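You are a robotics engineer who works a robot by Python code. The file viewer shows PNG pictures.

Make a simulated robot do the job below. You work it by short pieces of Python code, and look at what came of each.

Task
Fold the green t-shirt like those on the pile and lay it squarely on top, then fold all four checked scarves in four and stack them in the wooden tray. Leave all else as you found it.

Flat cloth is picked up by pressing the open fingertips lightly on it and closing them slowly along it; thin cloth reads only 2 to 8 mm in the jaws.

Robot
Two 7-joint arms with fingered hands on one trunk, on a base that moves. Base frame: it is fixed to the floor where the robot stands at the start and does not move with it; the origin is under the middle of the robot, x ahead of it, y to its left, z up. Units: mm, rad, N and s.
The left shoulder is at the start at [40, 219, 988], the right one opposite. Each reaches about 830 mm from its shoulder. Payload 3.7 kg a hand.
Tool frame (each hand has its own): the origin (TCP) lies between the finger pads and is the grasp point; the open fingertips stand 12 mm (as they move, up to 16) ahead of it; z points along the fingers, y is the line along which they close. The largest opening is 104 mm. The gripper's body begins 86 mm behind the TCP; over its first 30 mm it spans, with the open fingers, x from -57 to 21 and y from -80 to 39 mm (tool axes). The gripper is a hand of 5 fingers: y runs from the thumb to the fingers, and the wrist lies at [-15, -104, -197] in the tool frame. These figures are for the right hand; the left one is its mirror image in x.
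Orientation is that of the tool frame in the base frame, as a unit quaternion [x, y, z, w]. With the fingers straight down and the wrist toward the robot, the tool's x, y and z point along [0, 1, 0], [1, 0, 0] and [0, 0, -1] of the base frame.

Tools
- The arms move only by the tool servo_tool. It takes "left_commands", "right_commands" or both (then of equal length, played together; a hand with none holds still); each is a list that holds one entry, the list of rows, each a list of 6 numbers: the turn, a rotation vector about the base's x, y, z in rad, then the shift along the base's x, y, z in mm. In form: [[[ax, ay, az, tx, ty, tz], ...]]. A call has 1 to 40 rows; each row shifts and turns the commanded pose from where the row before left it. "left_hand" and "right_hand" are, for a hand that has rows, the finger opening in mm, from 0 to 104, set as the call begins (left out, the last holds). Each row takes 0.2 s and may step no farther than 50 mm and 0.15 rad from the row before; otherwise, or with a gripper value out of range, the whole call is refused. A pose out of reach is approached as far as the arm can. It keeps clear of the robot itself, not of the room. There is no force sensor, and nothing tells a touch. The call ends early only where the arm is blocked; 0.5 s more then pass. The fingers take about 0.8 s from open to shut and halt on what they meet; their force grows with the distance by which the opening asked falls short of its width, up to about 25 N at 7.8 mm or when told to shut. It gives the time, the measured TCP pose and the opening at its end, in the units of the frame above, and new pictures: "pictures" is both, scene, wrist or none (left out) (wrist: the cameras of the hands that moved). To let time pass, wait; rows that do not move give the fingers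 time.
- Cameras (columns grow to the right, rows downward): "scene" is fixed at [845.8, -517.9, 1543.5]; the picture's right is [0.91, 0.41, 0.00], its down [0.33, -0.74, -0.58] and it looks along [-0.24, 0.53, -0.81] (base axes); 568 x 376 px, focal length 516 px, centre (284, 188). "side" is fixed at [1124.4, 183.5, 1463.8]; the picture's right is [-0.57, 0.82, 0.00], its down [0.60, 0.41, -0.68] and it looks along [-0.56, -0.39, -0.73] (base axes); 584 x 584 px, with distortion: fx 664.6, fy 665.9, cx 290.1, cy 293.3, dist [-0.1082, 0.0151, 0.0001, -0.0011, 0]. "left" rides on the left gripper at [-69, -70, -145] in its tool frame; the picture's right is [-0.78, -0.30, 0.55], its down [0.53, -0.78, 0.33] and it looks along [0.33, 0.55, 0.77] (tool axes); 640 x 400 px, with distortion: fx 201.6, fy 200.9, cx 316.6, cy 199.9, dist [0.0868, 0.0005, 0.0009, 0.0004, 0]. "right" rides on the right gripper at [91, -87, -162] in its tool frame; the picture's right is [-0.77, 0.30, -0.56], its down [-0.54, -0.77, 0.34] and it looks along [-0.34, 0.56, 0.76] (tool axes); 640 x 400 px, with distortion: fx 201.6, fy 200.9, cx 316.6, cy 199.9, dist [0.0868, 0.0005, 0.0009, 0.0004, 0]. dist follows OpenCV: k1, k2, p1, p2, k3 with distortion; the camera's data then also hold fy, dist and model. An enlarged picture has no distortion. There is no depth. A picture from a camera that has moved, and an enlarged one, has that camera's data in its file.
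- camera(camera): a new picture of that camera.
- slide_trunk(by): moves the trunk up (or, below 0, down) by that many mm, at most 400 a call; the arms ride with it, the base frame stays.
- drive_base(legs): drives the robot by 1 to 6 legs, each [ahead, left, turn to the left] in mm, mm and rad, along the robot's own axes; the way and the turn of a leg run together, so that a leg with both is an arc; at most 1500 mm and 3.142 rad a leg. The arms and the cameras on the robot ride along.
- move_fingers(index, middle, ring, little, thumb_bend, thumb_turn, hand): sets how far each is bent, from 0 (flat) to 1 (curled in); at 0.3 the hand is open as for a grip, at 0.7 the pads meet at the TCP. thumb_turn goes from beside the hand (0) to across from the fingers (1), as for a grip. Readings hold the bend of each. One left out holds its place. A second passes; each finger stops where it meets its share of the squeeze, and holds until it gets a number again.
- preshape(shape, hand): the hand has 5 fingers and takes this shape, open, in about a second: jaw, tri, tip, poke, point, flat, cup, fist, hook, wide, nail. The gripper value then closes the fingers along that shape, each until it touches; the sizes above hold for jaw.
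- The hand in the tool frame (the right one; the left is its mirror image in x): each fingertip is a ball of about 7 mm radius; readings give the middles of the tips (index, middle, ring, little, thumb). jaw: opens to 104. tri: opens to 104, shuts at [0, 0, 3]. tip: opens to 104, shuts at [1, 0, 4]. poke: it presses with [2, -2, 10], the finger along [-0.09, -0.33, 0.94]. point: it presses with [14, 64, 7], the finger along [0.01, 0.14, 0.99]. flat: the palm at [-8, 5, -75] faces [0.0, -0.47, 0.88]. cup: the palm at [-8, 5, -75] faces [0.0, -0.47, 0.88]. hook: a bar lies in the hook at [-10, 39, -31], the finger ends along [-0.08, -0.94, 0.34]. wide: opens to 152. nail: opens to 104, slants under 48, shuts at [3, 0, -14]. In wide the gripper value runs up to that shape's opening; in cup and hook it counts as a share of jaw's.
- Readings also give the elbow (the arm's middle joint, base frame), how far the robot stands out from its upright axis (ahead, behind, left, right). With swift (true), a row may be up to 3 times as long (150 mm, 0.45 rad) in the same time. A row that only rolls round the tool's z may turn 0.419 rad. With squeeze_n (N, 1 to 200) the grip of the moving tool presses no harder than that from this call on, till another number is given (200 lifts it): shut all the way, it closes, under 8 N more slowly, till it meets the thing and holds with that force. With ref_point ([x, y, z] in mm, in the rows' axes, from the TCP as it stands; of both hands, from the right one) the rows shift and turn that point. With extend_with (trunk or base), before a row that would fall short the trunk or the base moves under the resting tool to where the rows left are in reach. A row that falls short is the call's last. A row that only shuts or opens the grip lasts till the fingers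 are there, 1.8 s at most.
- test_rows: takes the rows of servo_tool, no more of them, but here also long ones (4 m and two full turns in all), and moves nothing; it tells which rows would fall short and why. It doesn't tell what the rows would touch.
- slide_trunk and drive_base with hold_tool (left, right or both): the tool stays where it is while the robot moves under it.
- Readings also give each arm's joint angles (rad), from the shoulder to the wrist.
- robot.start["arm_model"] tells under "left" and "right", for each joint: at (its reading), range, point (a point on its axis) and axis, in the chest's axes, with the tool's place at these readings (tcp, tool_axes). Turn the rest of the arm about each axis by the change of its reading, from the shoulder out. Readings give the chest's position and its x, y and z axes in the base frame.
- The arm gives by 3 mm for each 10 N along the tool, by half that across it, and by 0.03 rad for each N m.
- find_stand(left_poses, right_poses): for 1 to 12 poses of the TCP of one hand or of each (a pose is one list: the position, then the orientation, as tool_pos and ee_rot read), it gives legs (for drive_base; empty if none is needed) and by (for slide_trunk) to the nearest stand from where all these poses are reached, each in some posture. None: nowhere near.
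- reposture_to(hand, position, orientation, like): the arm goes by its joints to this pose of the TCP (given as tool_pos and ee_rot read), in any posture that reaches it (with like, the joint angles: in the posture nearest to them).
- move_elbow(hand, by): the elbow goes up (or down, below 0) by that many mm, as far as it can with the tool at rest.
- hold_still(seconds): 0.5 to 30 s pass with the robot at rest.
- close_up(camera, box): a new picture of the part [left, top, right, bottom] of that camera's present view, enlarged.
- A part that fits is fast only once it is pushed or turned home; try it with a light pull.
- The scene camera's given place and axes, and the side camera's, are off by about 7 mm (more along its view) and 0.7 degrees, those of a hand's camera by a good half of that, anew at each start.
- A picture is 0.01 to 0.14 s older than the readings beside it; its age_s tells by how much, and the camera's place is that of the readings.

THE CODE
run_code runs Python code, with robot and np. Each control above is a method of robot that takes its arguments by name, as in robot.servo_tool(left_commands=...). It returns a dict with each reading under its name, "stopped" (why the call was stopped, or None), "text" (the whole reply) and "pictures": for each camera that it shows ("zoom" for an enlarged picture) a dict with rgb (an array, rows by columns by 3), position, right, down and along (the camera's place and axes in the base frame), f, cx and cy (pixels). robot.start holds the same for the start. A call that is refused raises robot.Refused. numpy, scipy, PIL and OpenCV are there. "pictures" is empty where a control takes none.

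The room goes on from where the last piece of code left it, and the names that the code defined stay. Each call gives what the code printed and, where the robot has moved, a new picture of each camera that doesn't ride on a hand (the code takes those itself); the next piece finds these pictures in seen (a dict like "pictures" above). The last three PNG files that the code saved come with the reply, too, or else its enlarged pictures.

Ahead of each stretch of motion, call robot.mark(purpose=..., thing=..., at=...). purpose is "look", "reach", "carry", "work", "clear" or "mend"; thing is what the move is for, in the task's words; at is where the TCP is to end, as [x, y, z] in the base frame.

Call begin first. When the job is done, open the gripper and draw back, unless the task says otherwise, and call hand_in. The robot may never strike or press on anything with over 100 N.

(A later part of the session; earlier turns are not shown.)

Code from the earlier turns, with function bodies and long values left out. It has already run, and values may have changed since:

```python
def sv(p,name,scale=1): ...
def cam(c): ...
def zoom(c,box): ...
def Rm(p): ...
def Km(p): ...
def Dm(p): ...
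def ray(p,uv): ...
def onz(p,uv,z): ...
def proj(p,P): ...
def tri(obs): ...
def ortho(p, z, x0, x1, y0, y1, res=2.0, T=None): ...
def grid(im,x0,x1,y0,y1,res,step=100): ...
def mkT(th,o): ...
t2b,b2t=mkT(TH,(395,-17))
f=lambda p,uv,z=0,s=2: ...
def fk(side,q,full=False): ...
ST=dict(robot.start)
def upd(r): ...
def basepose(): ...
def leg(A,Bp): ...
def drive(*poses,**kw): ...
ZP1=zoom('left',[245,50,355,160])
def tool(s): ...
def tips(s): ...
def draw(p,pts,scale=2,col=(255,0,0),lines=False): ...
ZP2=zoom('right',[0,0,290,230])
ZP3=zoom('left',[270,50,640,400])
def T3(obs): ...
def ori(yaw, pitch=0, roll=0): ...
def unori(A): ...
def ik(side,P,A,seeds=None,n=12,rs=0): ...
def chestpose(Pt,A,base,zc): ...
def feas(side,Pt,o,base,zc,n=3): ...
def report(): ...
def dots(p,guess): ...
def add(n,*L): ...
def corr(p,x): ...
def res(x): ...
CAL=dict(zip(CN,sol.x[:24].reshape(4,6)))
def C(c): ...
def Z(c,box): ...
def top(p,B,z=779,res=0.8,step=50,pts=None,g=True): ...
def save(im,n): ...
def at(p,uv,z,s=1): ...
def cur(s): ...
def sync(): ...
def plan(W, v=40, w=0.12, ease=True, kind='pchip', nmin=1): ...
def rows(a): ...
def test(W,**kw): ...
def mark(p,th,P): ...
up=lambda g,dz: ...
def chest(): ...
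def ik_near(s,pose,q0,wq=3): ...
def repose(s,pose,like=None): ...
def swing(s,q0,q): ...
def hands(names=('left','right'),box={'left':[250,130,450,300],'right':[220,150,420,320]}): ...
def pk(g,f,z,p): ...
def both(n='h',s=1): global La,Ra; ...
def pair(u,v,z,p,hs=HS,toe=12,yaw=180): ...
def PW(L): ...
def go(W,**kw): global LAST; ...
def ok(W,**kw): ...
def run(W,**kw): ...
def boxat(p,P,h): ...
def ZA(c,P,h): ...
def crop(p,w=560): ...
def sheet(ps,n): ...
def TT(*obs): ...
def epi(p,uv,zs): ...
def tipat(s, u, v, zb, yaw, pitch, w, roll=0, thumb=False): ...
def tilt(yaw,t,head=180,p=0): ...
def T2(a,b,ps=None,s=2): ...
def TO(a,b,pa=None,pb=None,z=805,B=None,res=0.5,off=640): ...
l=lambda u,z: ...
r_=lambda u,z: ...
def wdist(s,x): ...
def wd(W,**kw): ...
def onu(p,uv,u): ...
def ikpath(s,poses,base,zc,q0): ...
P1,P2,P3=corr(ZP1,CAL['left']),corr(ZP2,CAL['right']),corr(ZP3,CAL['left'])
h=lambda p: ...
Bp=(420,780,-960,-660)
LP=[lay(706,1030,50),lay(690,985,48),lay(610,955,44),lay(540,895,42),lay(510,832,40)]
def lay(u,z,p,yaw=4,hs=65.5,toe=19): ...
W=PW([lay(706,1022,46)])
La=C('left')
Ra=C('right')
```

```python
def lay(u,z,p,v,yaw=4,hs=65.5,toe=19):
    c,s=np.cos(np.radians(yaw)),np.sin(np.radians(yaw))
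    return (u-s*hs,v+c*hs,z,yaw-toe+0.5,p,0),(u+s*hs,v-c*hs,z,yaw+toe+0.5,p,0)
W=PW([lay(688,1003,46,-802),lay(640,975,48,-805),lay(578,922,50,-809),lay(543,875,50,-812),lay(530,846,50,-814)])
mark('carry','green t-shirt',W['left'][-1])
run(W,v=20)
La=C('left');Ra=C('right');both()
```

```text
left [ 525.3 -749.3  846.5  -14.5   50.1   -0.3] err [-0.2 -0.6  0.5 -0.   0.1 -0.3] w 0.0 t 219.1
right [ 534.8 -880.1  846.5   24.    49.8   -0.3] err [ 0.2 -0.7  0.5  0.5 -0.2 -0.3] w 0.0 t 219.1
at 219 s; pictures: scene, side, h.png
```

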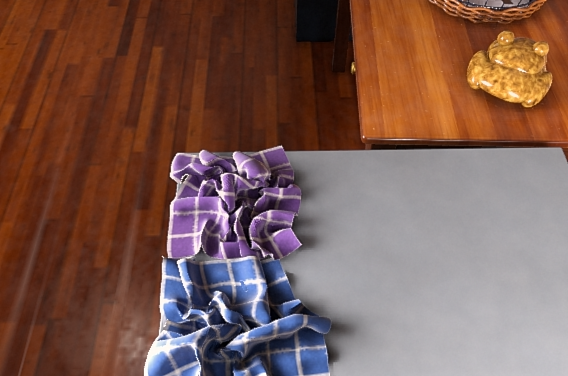

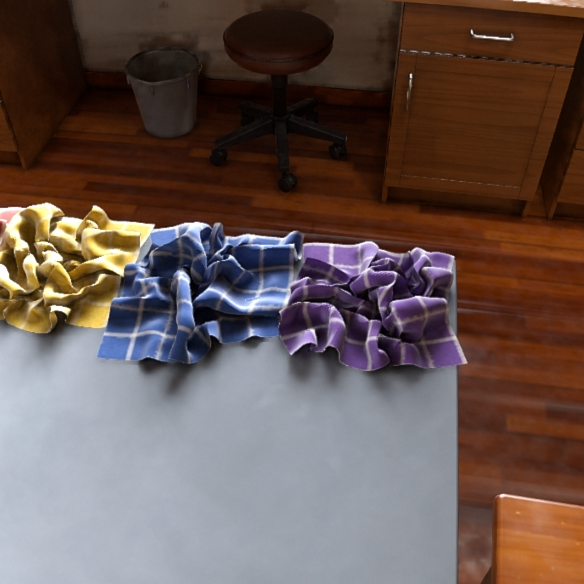

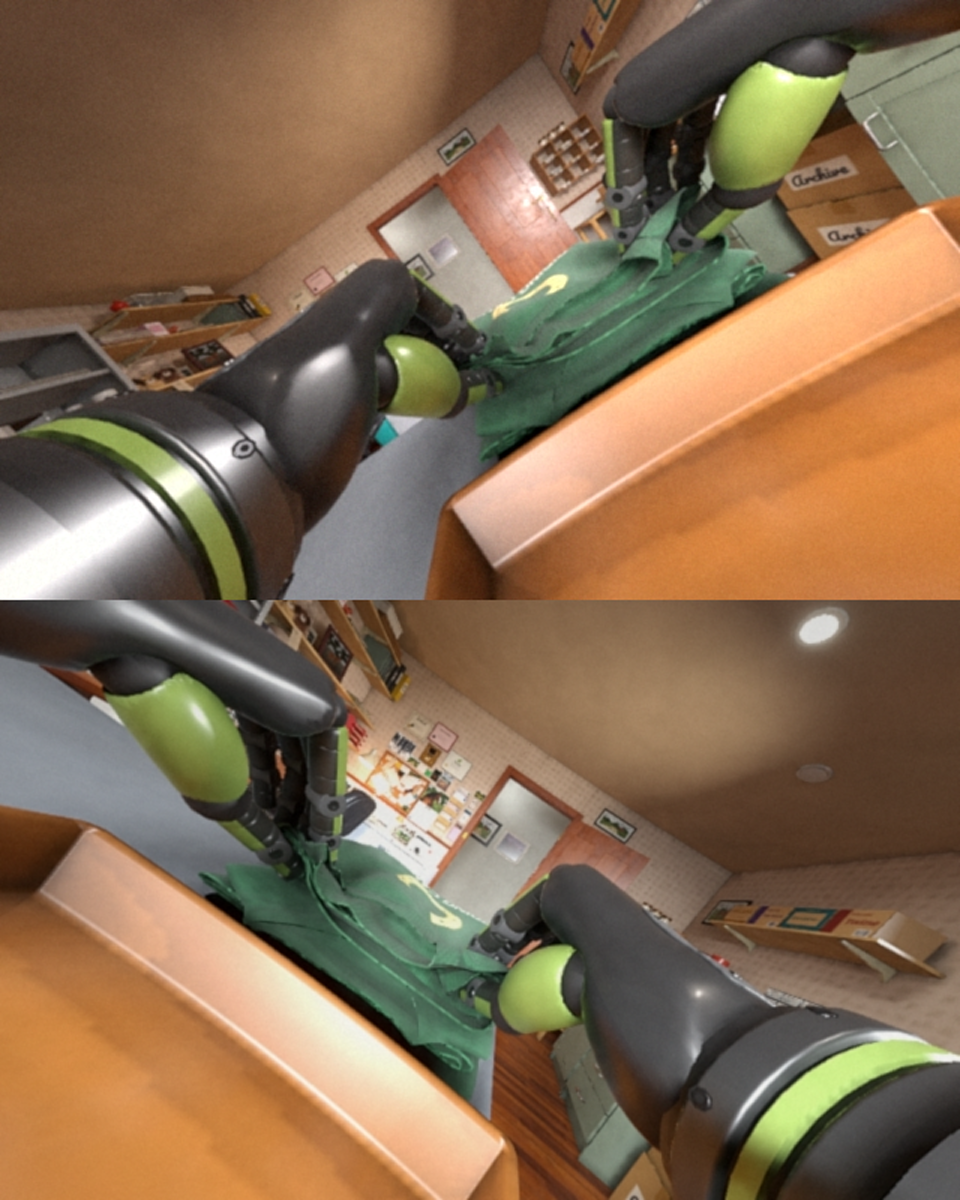

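```python
A6=[ZA('left',(600,-812,835),75),ZA('right',(600,-812,835),75)];sv(A6[0],'a.png',2);sv(A6[1],'b.png',2)
```

```text
at 219 s; pictures: a.png, b.png
```

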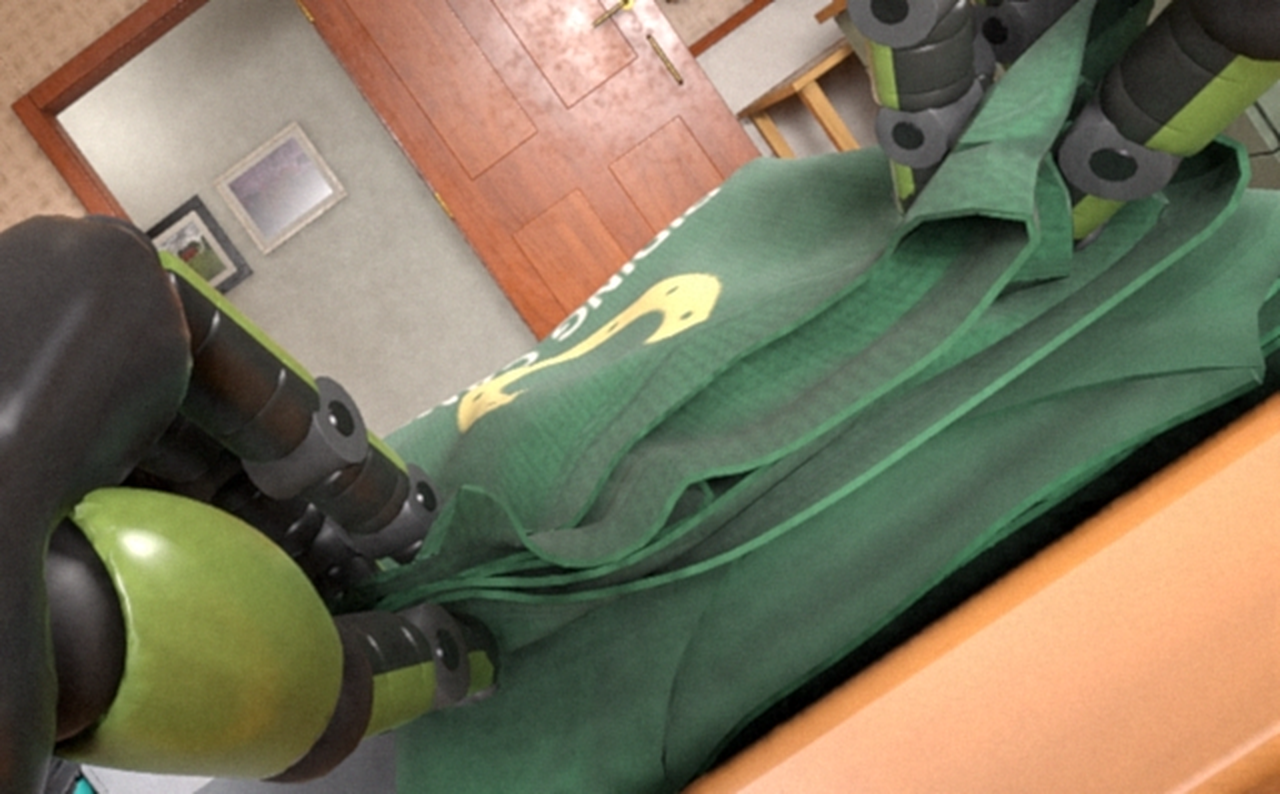

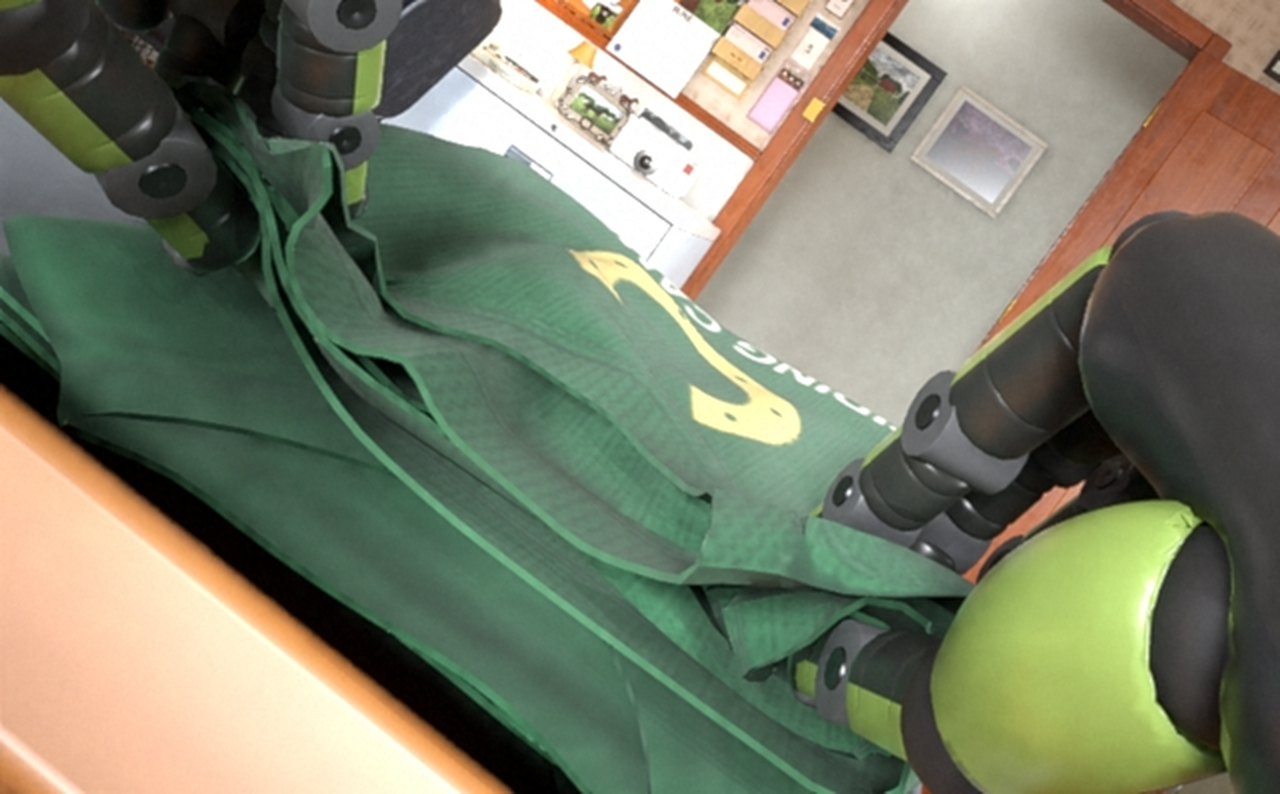

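```python
for n,a,b in[('dot top -v',(685,316),(730,418)),('dot mid -v',(671,291),(776,412)),('dot low',(615,328),(738,384)),('end -v',(645,344),(690,385)),('end +v',(463,432),(569,251)),('G',(570,322),(755,353)),('pile tip -v',(1262,378),(590,800))]:
    print(n,T2(a,b))
```

```text
dot top -v (array([ 612.8, -833. ,  843.9]), [0.4, 0.4])
dot mid -v (array([ 643.3, -838.8,  847.2]), [0.0, 0.0])
dot low (array([ 663.7, -822.1,  844.3]), [0.5, 0.5])
end -v (array([ 608.8, -820.1,  844.9]), [0.1, 0.1])
end +v (array([ 623.2, -768.4,  851.4]), [0.0, 0.0])
G (array([ 702.6, -815. ,  849.7]), [0.1, 0.1])
pile tip -v (array([ 475.4, -866. ,  817.9]), [0.4, 0.4])
at 219 s; pictures: none, as the robot has not moved
```

```python
run(PW([lay(531,842,44,-820)]),v=8)
mark('clear','green t-shirt',lay(470,930,10,-820,hs=100)[0])
run(PW([lay(529,843,44,-820)]),grip=26,hold=1)
run(PW([lay(494,849,44,-820,hs=76),lay(485,885,32,-820,hs=85),lay(540,960,0,-822,hs=115,toe=16)]),v=25)
La=C('left');Ra=C('right');both()
save(np.hstack([top(p,Bp,z=838,res=0.6) for p in (La,Ra)]),'a')
```

```text
left [ 526.6 -754.4  843.   -14.4   43.9    0. ] err [ 0.2  0.2  1.   0.1 -0.1  0. ] w 0.0 t 220.0
right [ 536.2 -885.3  843.3   24.1   44.2   -0.3] err [ 0.6 -0.   1.3  0.6  0.2 -0.3] w 0.0 t 220.0
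left [ 524.1 -755.6  843.7  -14.5   43.8   -0. ] err [-0.4 -0.9  0.7 -0.  -0.2 -0. ] w 26.5 t 221.5
right [ 534.3 -886.   843.8   24.    44.2   -0.2] err [ 0.7 -0.7  0.8  0.5  0.2 -0.2] w 29.6 t 221.5
left [ 533.  -707.6  960.3  -11.6   -0.    -0.2] err [ 1.1 -0.3  0.3 -0.1 -0.  -0.2] w 24.8 t 225.0
right [ 549.1 -937.   959.6   20.5    0.    -0.1] err [ 1.1 -0.3 -0.4 -0.   0.  -0.1] w 27.5 t 225.0
at 225 s; pictures: scene, side, h.png, a.png
```

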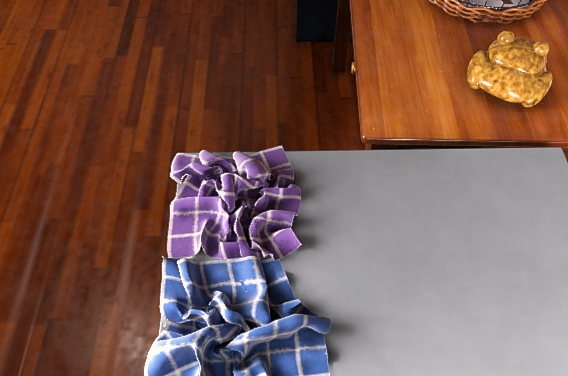

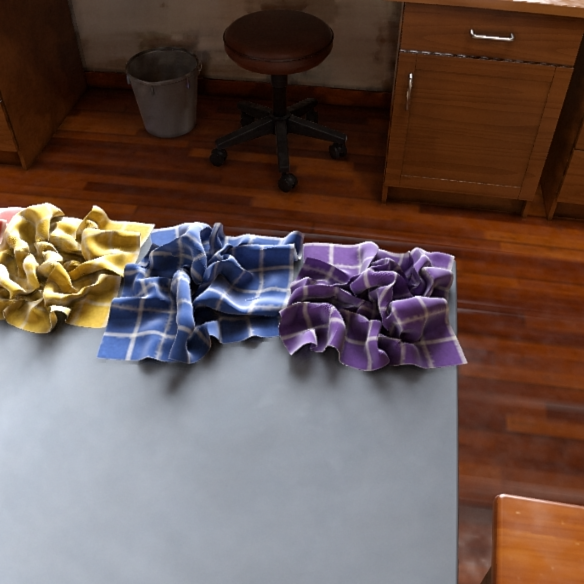

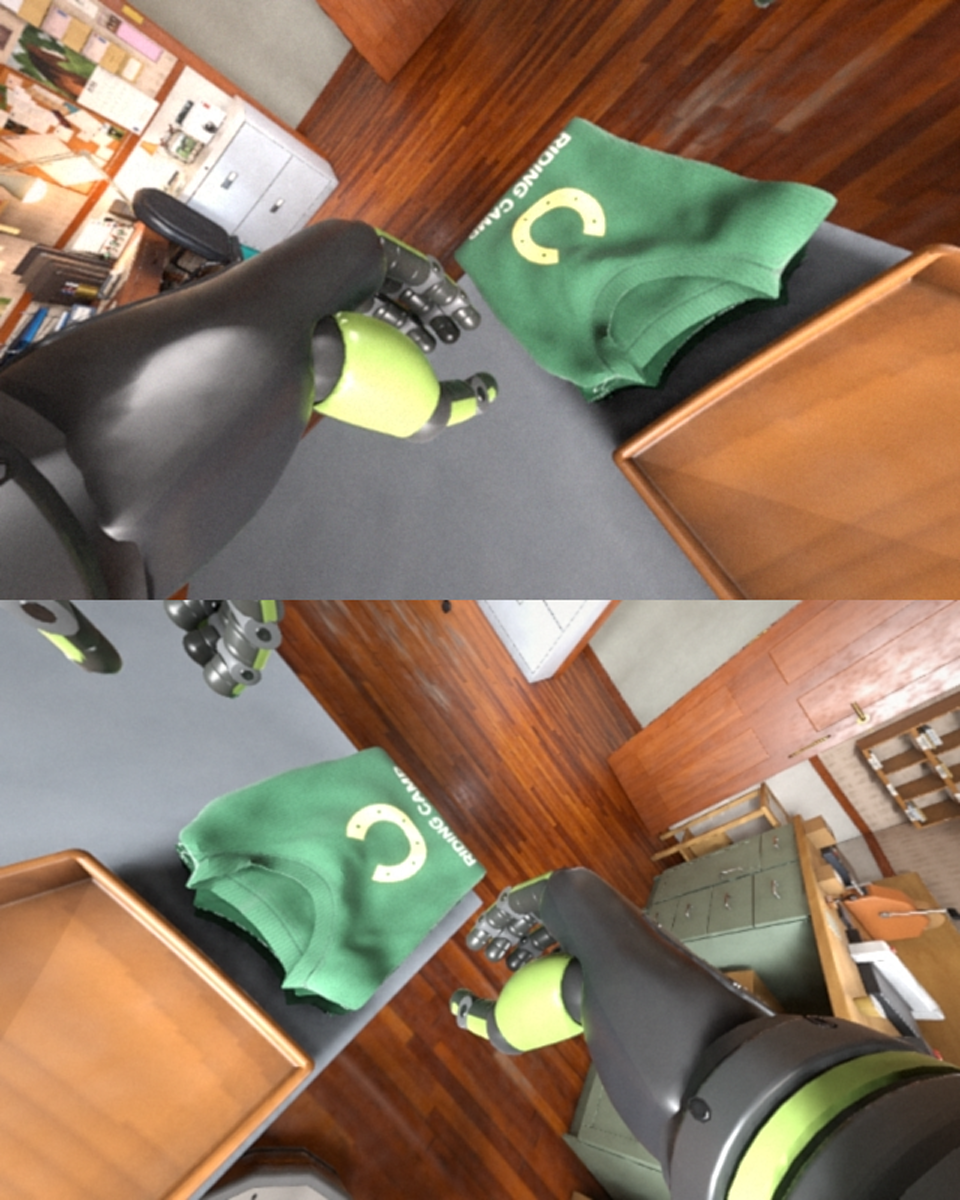

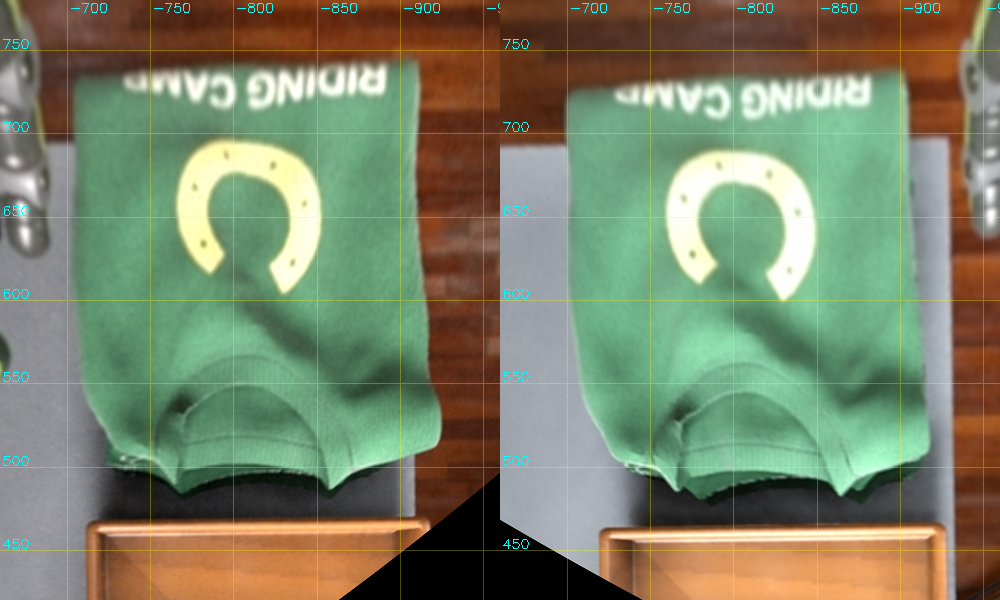

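```python
for n,a,b in[('far +v',(76,78),(568,90)),('far -v',(416,61),(903,71)),('sh -v',(438,447),(928,449)),('tip -v',(331,490),(841,495)),('tip +v',(178,487),(677,490)),('dot',(203,244),(692,254)),('dot',(195,187),(684,197)),('dot',(226,154),(721,162)),('dot',(272,165),(769,174)),('dot',(304,204),(797,212)),('dot',(292,262),(790,270)),('G',(258,97),(750,105)),('neck',(240,386),(745,391))]:
    print(n,TO(a,b,z=838,B=Bp,res=0.6,off=500))
sheet([ZA('left',(600,-812,835),125),ZA('right',(600,-812,835),115)],'a')
```

```text
far +v (array([ 711. , -710.6,  856. ]), [1.6, 1.6])
far -v (array([ 722.3, -900.2,  854.9]), [1.2, 1.2])
sh -v (array([ 508.2, -915. ,  851. ]), [0.4, 0.4])
tip -v (array([ 486.5, -863.8,  823.3]), [1.7, 1.7])
tip +v (array([ 486.6, -766.9,  840.1]), [0.8, 0.8])
dot (array([ 618. , -781.1,  856.6]), [1.7, 1.7])
dot (array([ 649.9, -776.6,  856.7]), [1.5, 1.5])
dot (array([ 676.9, -794.8,  847.5]), [1.4, 1.4])
dot (array([ 672.9, -822.1,  844.3]), [1.8, 1.8])
dot (array([ 646.8, -839.3,  849. ]), [1.5, 1.5])
dot (array([ 617.6, -834.2,  842.4]), [1.9, 1.9])
G (array([ 706.6, -812.6,  850.9]), [1.1, 1.1])
neck (array([ 549.3, -805. ,  831.5]), [1.6, 1.6])
a offsets [  0 640]
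at 225 s; pictures: a.png
```

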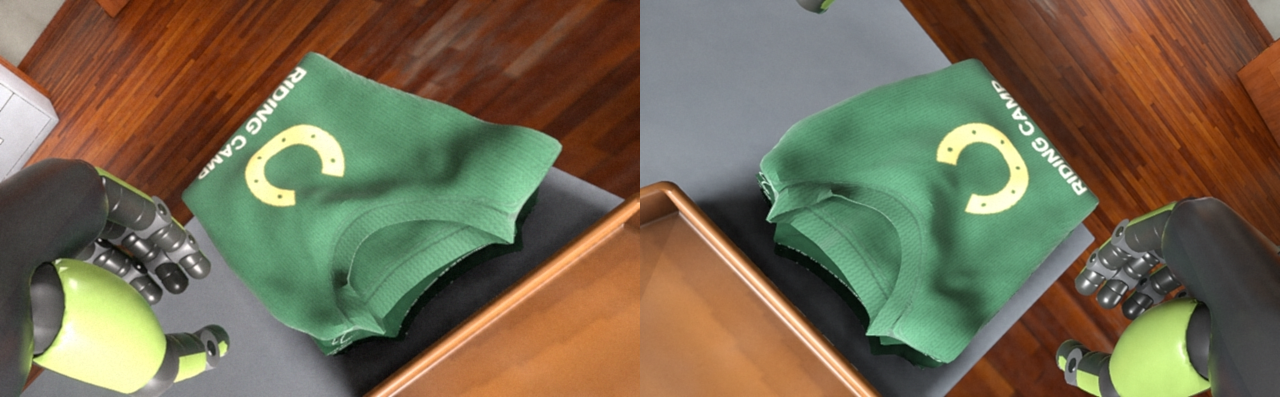

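```python
mark('work','green t-shirt',(690,-770,800))
r=upd(robot.preshape(shape='flat',hand='left'));print(ST['left_fingertips'],ST['left_bend'])
n=np.array([0,-0.47,0.88]);fw=np.array([0,0.88,0.47]);palm=np.array([8,5,-75.])
for t in ST['left_fingertips']:print(round((np.array(t)-palm)@fw),round((np.array(t)-palm)@n),t[0])
```

```text
[[-11.0, 91.7, -18.6], [10.7, 102.9, -15.6], [32.0, 91.5, -17.7], [53.8, 71.3, -31.5], [-44.9, 54.5, -47.6]] [0.05, 0.02, 0.06, 0.09, 0.33, 0.09]
103 9 -11.0
114 6 10.7
103 10 32.0
79 7 53.8
56 1 -44.9
at 226 s; pictures: scene, side
```

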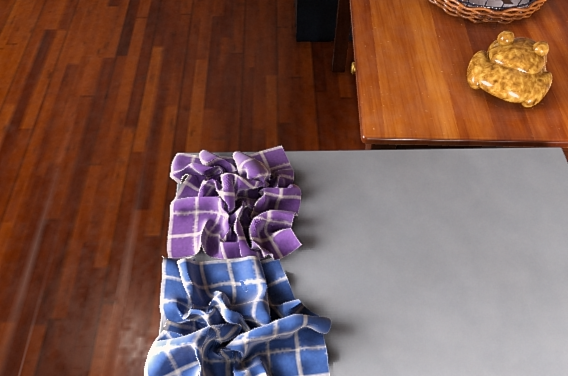

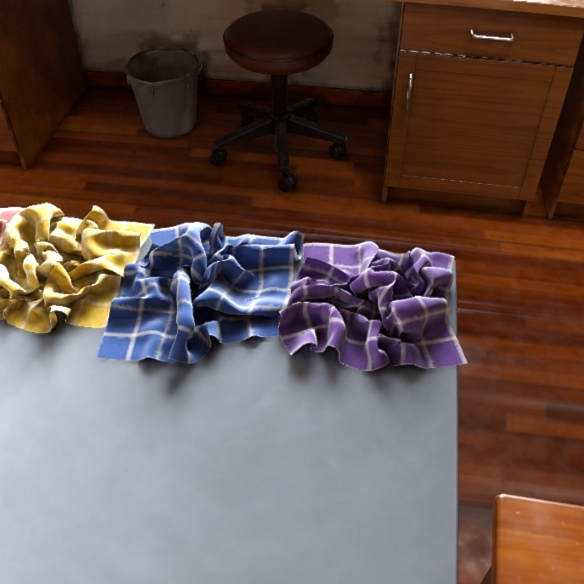

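```python
report()
hands()
```

```text
left [ 533.2 -707.8  960.4] [-11.6   0.1  -0.1] w 96.0 q [2.18, 0.65, -2.51, 1.18, -0.47, 0.79, 2.39] elbow [ 166. -782. 1220.]
right [ 549.3 -937.1  959.5] [20.5  0.  -0.1] w 27.5 q [1.39, -0.05, -1.11, 1.5, 0.63, -1.96, 1.33] elbow [  545. -1242.  1036.]
base [  146.1 -1261.4    30.5] chest z 1084.3 t 225.9
at 226 s; pictures: h.png
```

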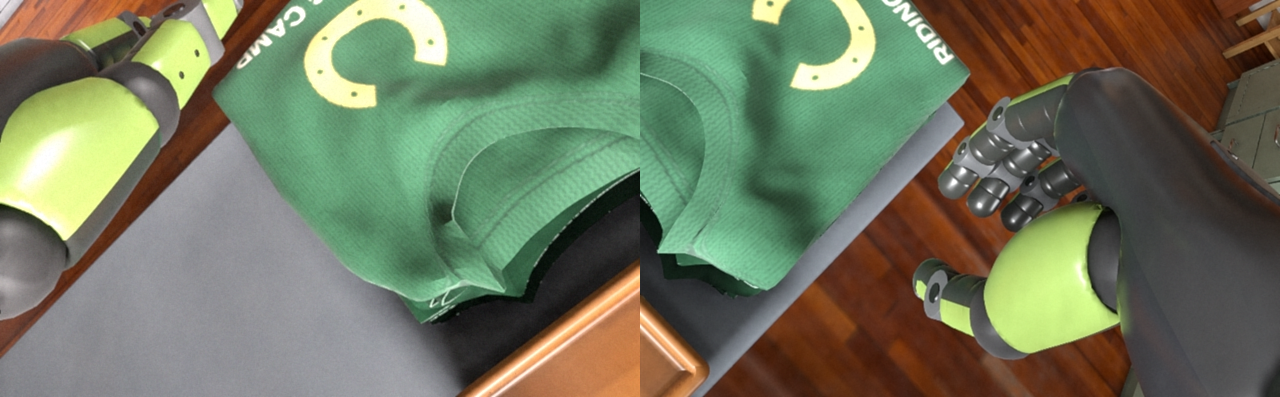

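```python
both()
B=(440,780,-980,-660)
save(np.hstack([top(La,B,z=840,res=0.5),top(Ra,B,z=840,res=0.5)]),'o')
```

```text
at 226 s; pictures: h.png, o.png
```

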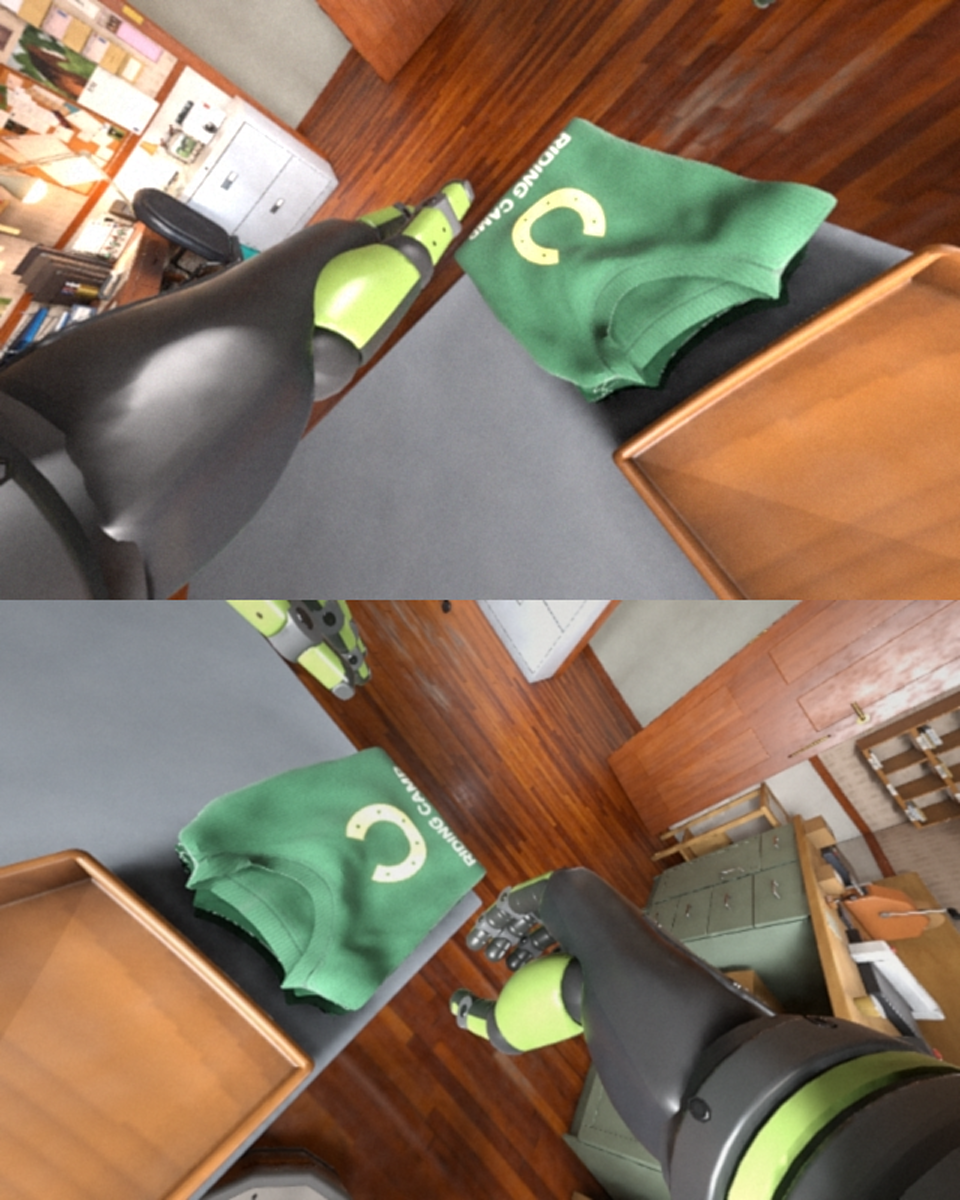

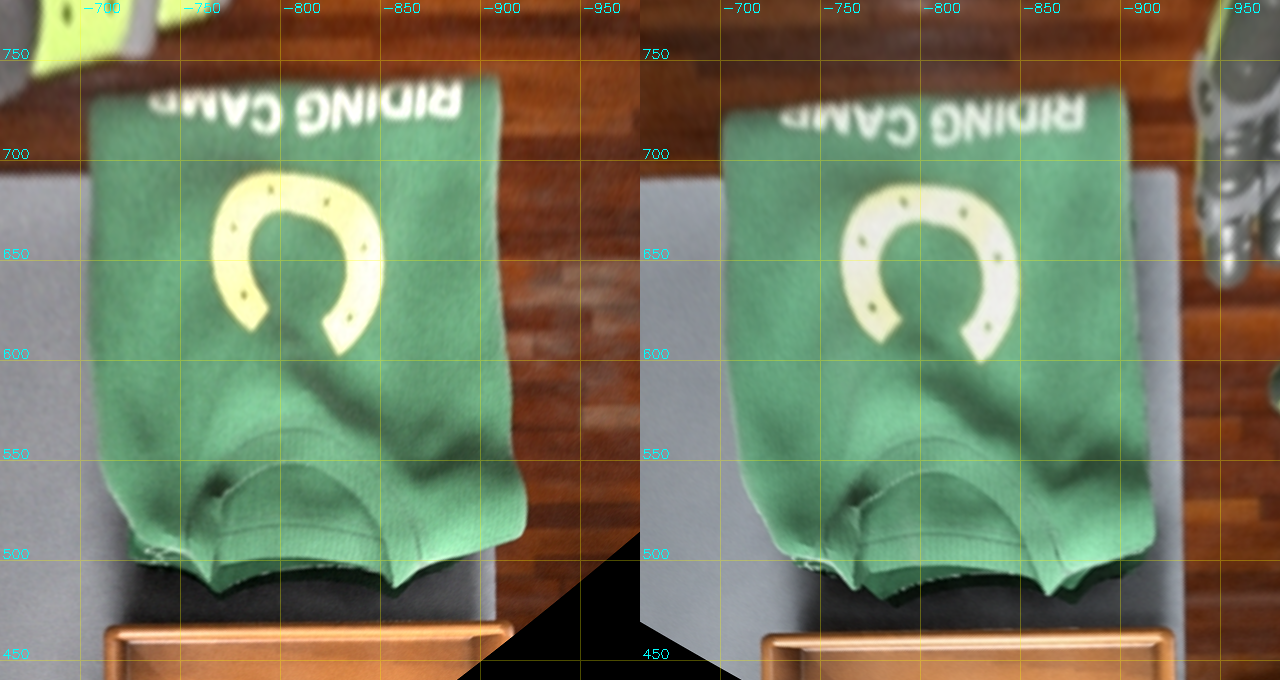

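```python
print([k for k in ST.keys()])
for k in ST:
    if 'tip' in k or 'finger' in k: print(k,ST[k])
def palm(u,v,z,yaw,p):
    A=ori(yaw,p,0);d=b2t(t2b([0,0,0])+A@np.array([8,5,-75]));return np.array([u-d[0],v-d[1],z+3.5-d[2],yaw,p,0])
def ptsof(x,L):
    A=ori(*x[3:]);return np.array([b2t(t2b(x[:3])+A@np.array(l,float)) for l in L]).round()
x=palm(595,-775,840,8,29);print(x)
print(ptsof(x,[[-69,-70,-145],[15,-104,-197]]))
```

```text
['stopped', 'text', 't', 'left_tool_pos', 'left_ee_rot', 'left_grip_width', 'left_shape', 'left_bend', 'left_fingertips', 'left_joint angles', 'left_elbow', 'right_tool_pos', 'right_ee_rot', 'right_grip_width', 'right_shape', 'right_bend', 'right_fingertips', 'right_joint angles', 'right_elbow', 'trunk travel left (down, up)', 'robot x, y, heading', 'stands out', 'chest position', 'chest axes', 'pictures', 'arm_model', 'cut short', "left joints allow a turn about the tool's z of", "right joints allow a turn about the tool's z of", 'right hand out of reach, approached as far as the arm can']
left_fingertips [[-11.0, 91.7, -18.6], [10.7, 102.9, -15.6], [32.0, 91.5, -17.7], [53.8, 71.3, -31.5], [-44.9, 54.5, -47.6]]
right_fingertips [[5.7, 20.1, 3.8], [-10.9, 20.1, 3.8], [-27.5, 20.9, -0.6], [-43.3, 22.5, -13.1], [0.4, -21.2, 4.0]]
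[ 627.8 -778.5  775.5    8.    29.     0. ]
[[ 507. -865.  868.]
 [ 441. -790.  897.]]
at 226 s; pictures: none, as the robot has not moved
```

```python
sync()
def inbase(x,y,z,yaw=0,p=0,r=0,b=None):
    b=basepose() if b is None else b;c,s=np.cos(np.radians(b[2])),np.sin(np.radians(b[2]))
    return np.array([b[0]+c*x-s*y,b[1]+s*x+c*y,z,b[2]+yaw,p,r])
RR=inbase(450,-135,1000,8,5);print(RR)
p1=palm(565,-772,841,6,30);p2=palm(565,-848,841,6,30)
W={'left':[up(p1,60),p1],'right':[(cur('right')+RR)/2,RR]}
wd(W);print(ok(W))
mark('work','green t-shirt',p1)
run(W,grip={'right':40},v=32)
both()
```

```text
[  602.3 -1148.9  1000.     38.5     5.      0. ]
left wrist dist 449 530
right wrist dist 311 474
True
left [ 597.7 -776.8  776.8    6.1   30.1    0.1] err [-1.1 -0.3 -0.2  0.1  0.1  0.1] w 96.0 t 229.4
right [  602.4 -1148.6  1000.7    38.6     5.1    -0. ] err [ 0.1  0.3  0.7  0.1  0.1 -0. ] w 40.3 t 229.4
at 229 s; pictures: scene, side, h.png
```

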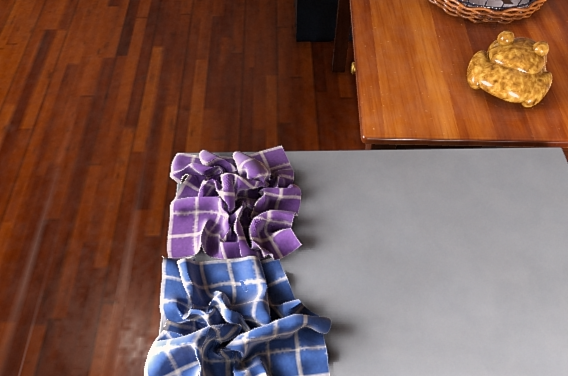

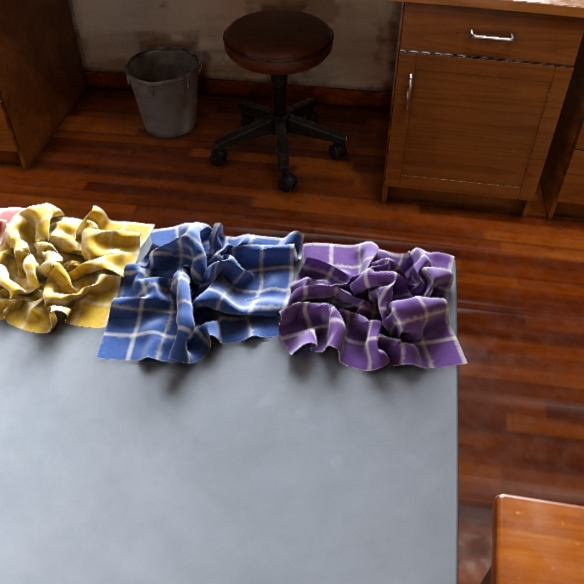

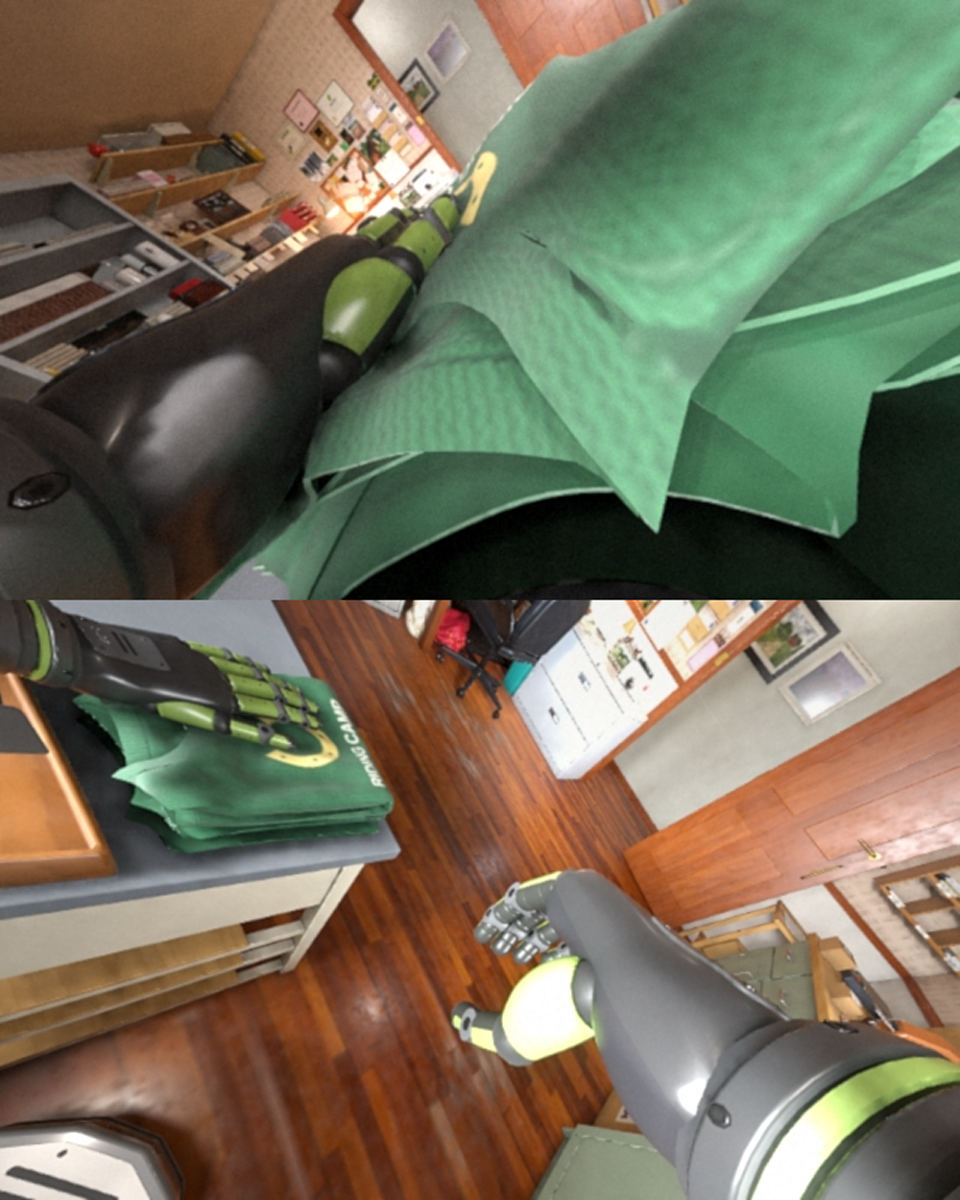

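```python
p2=palm(562,-856,840,6,30)
mark('work','green t-shirt',p2)
run({'left':[up(p1,28),up((p1+p2)/2,40),up(p2,28),p2]},v=26)
a=Z('right',[20,0,300,200])
LR=inbase(450,135,1000,-8,5);print(LR)
mark('clear','green t-shirt',LR)
run({'left':[up(p2,70)+[-10,0,0,0,-2,0],LR]},v=42)
b=Z('right',[20,0,300,200])
save(np.hstack([a['rgb'],b['rgb']]).astype(np.uint8),'z');both()
```

```text
left [ 594.4 -860.9  777.2    6.1   29.9    0.2] err [-1.4 -0.4  1.2  0.1 -0.1  0.2] w 96.0 t 231.2
[ 465.  -916.3 1000.    22.5    5.     0. ]
left [ 463.4 -917.1 1000.1   22.6    5.    -0. ] err [-1.6 -0.8  0.1  0.   0.  -0. ] w 96.0 t 233.4
at 233 s; pictures: scene, side, z.png, h.png
```

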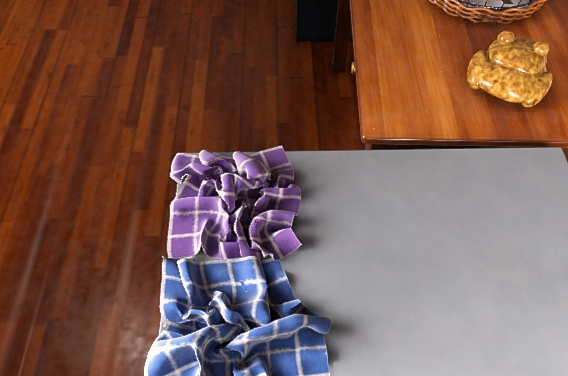

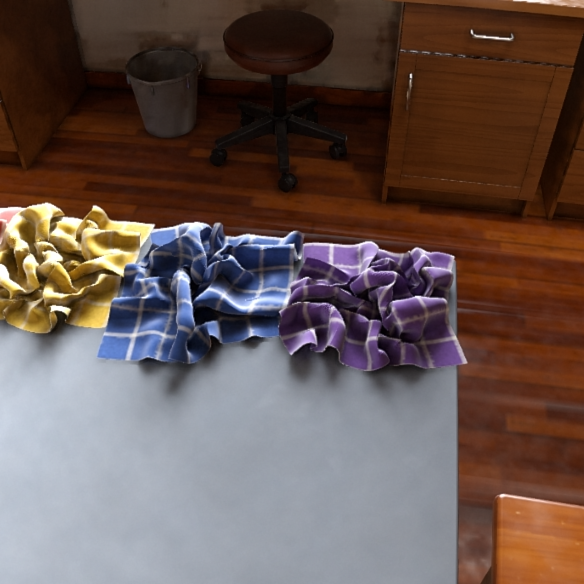

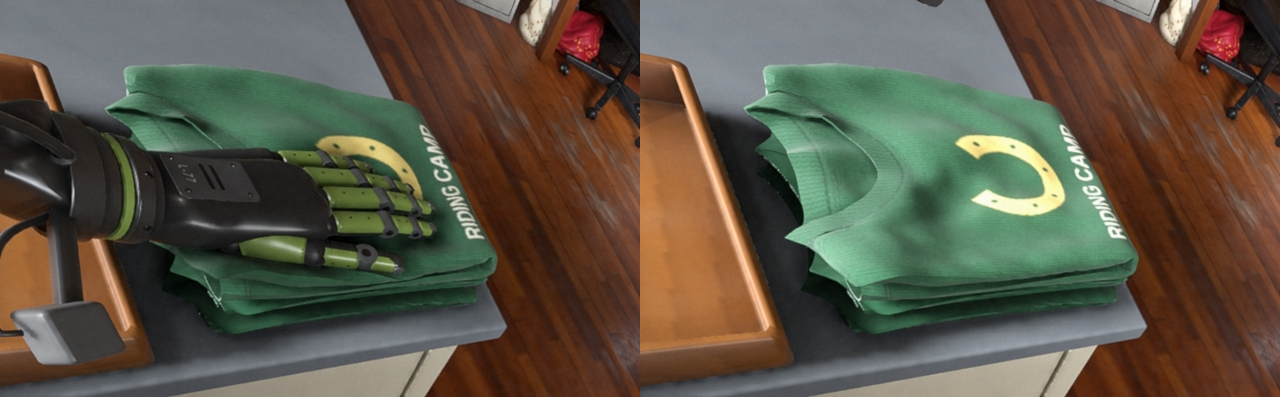

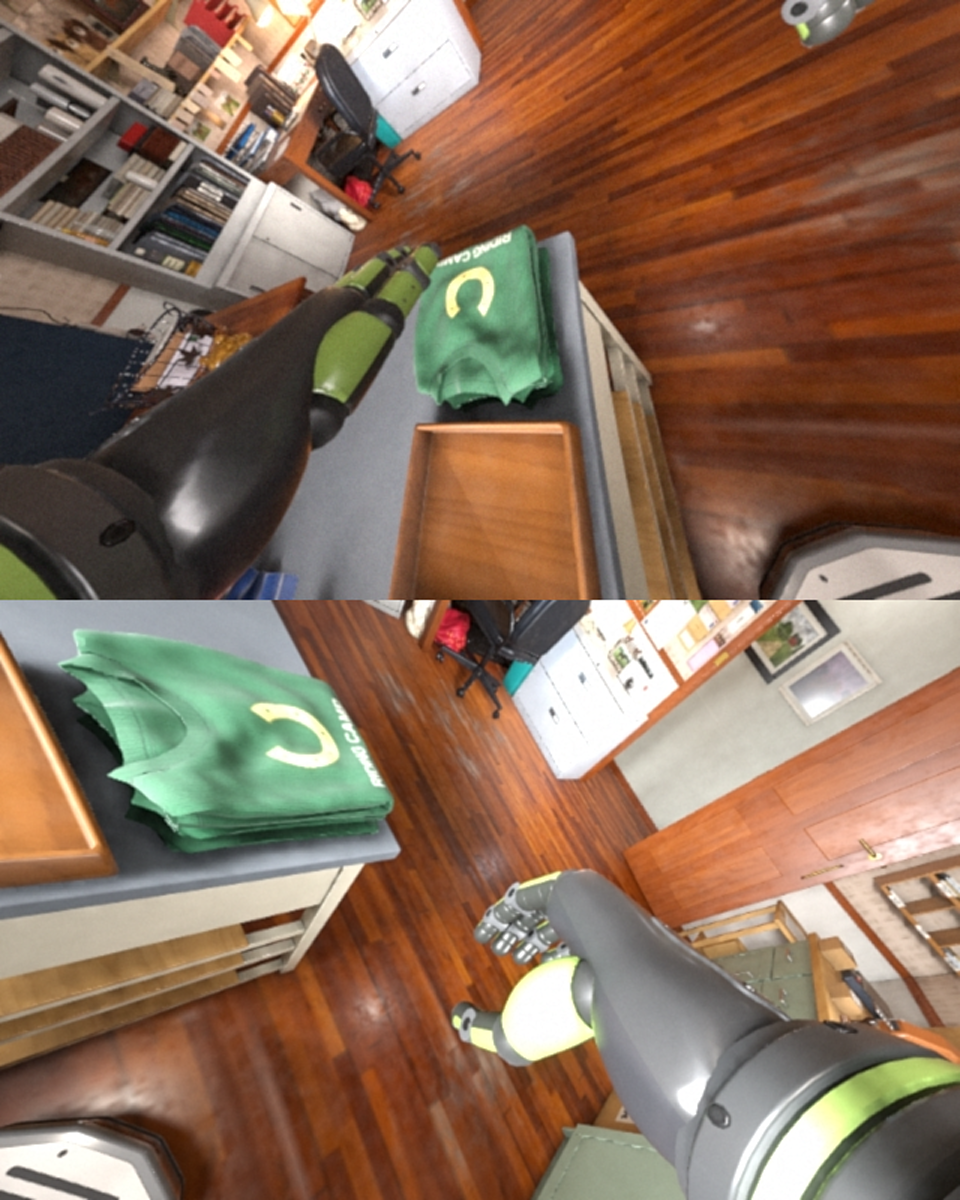

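```python
zs=Z('scene',[140,130,330,280]);zd=Z('side',[260,210,480,390])
zs2=Z('scene',[130,240,350,376]);zd2=Z('side',[90,200,320,380])
print([p['rgb'].shape for p in (zs,zd,zs2,zd2)])
sheet([zs,zd],'a');sheet([zs2,zd2],'b')
B=(-40,290,-270,40)
save(np.hstack([top(zs,B,z=782,res=0.45),top(zd,B,z=782,res=0.45)]),'o')
```

```text
[(376, 568, 3), (584, 584, 3), (376, 568, 3), (584, 584, 3)]
a offsets [  0 568]
b offsets [  0 568]
at 233 s; pictures: a.png, b.png, o.png
```

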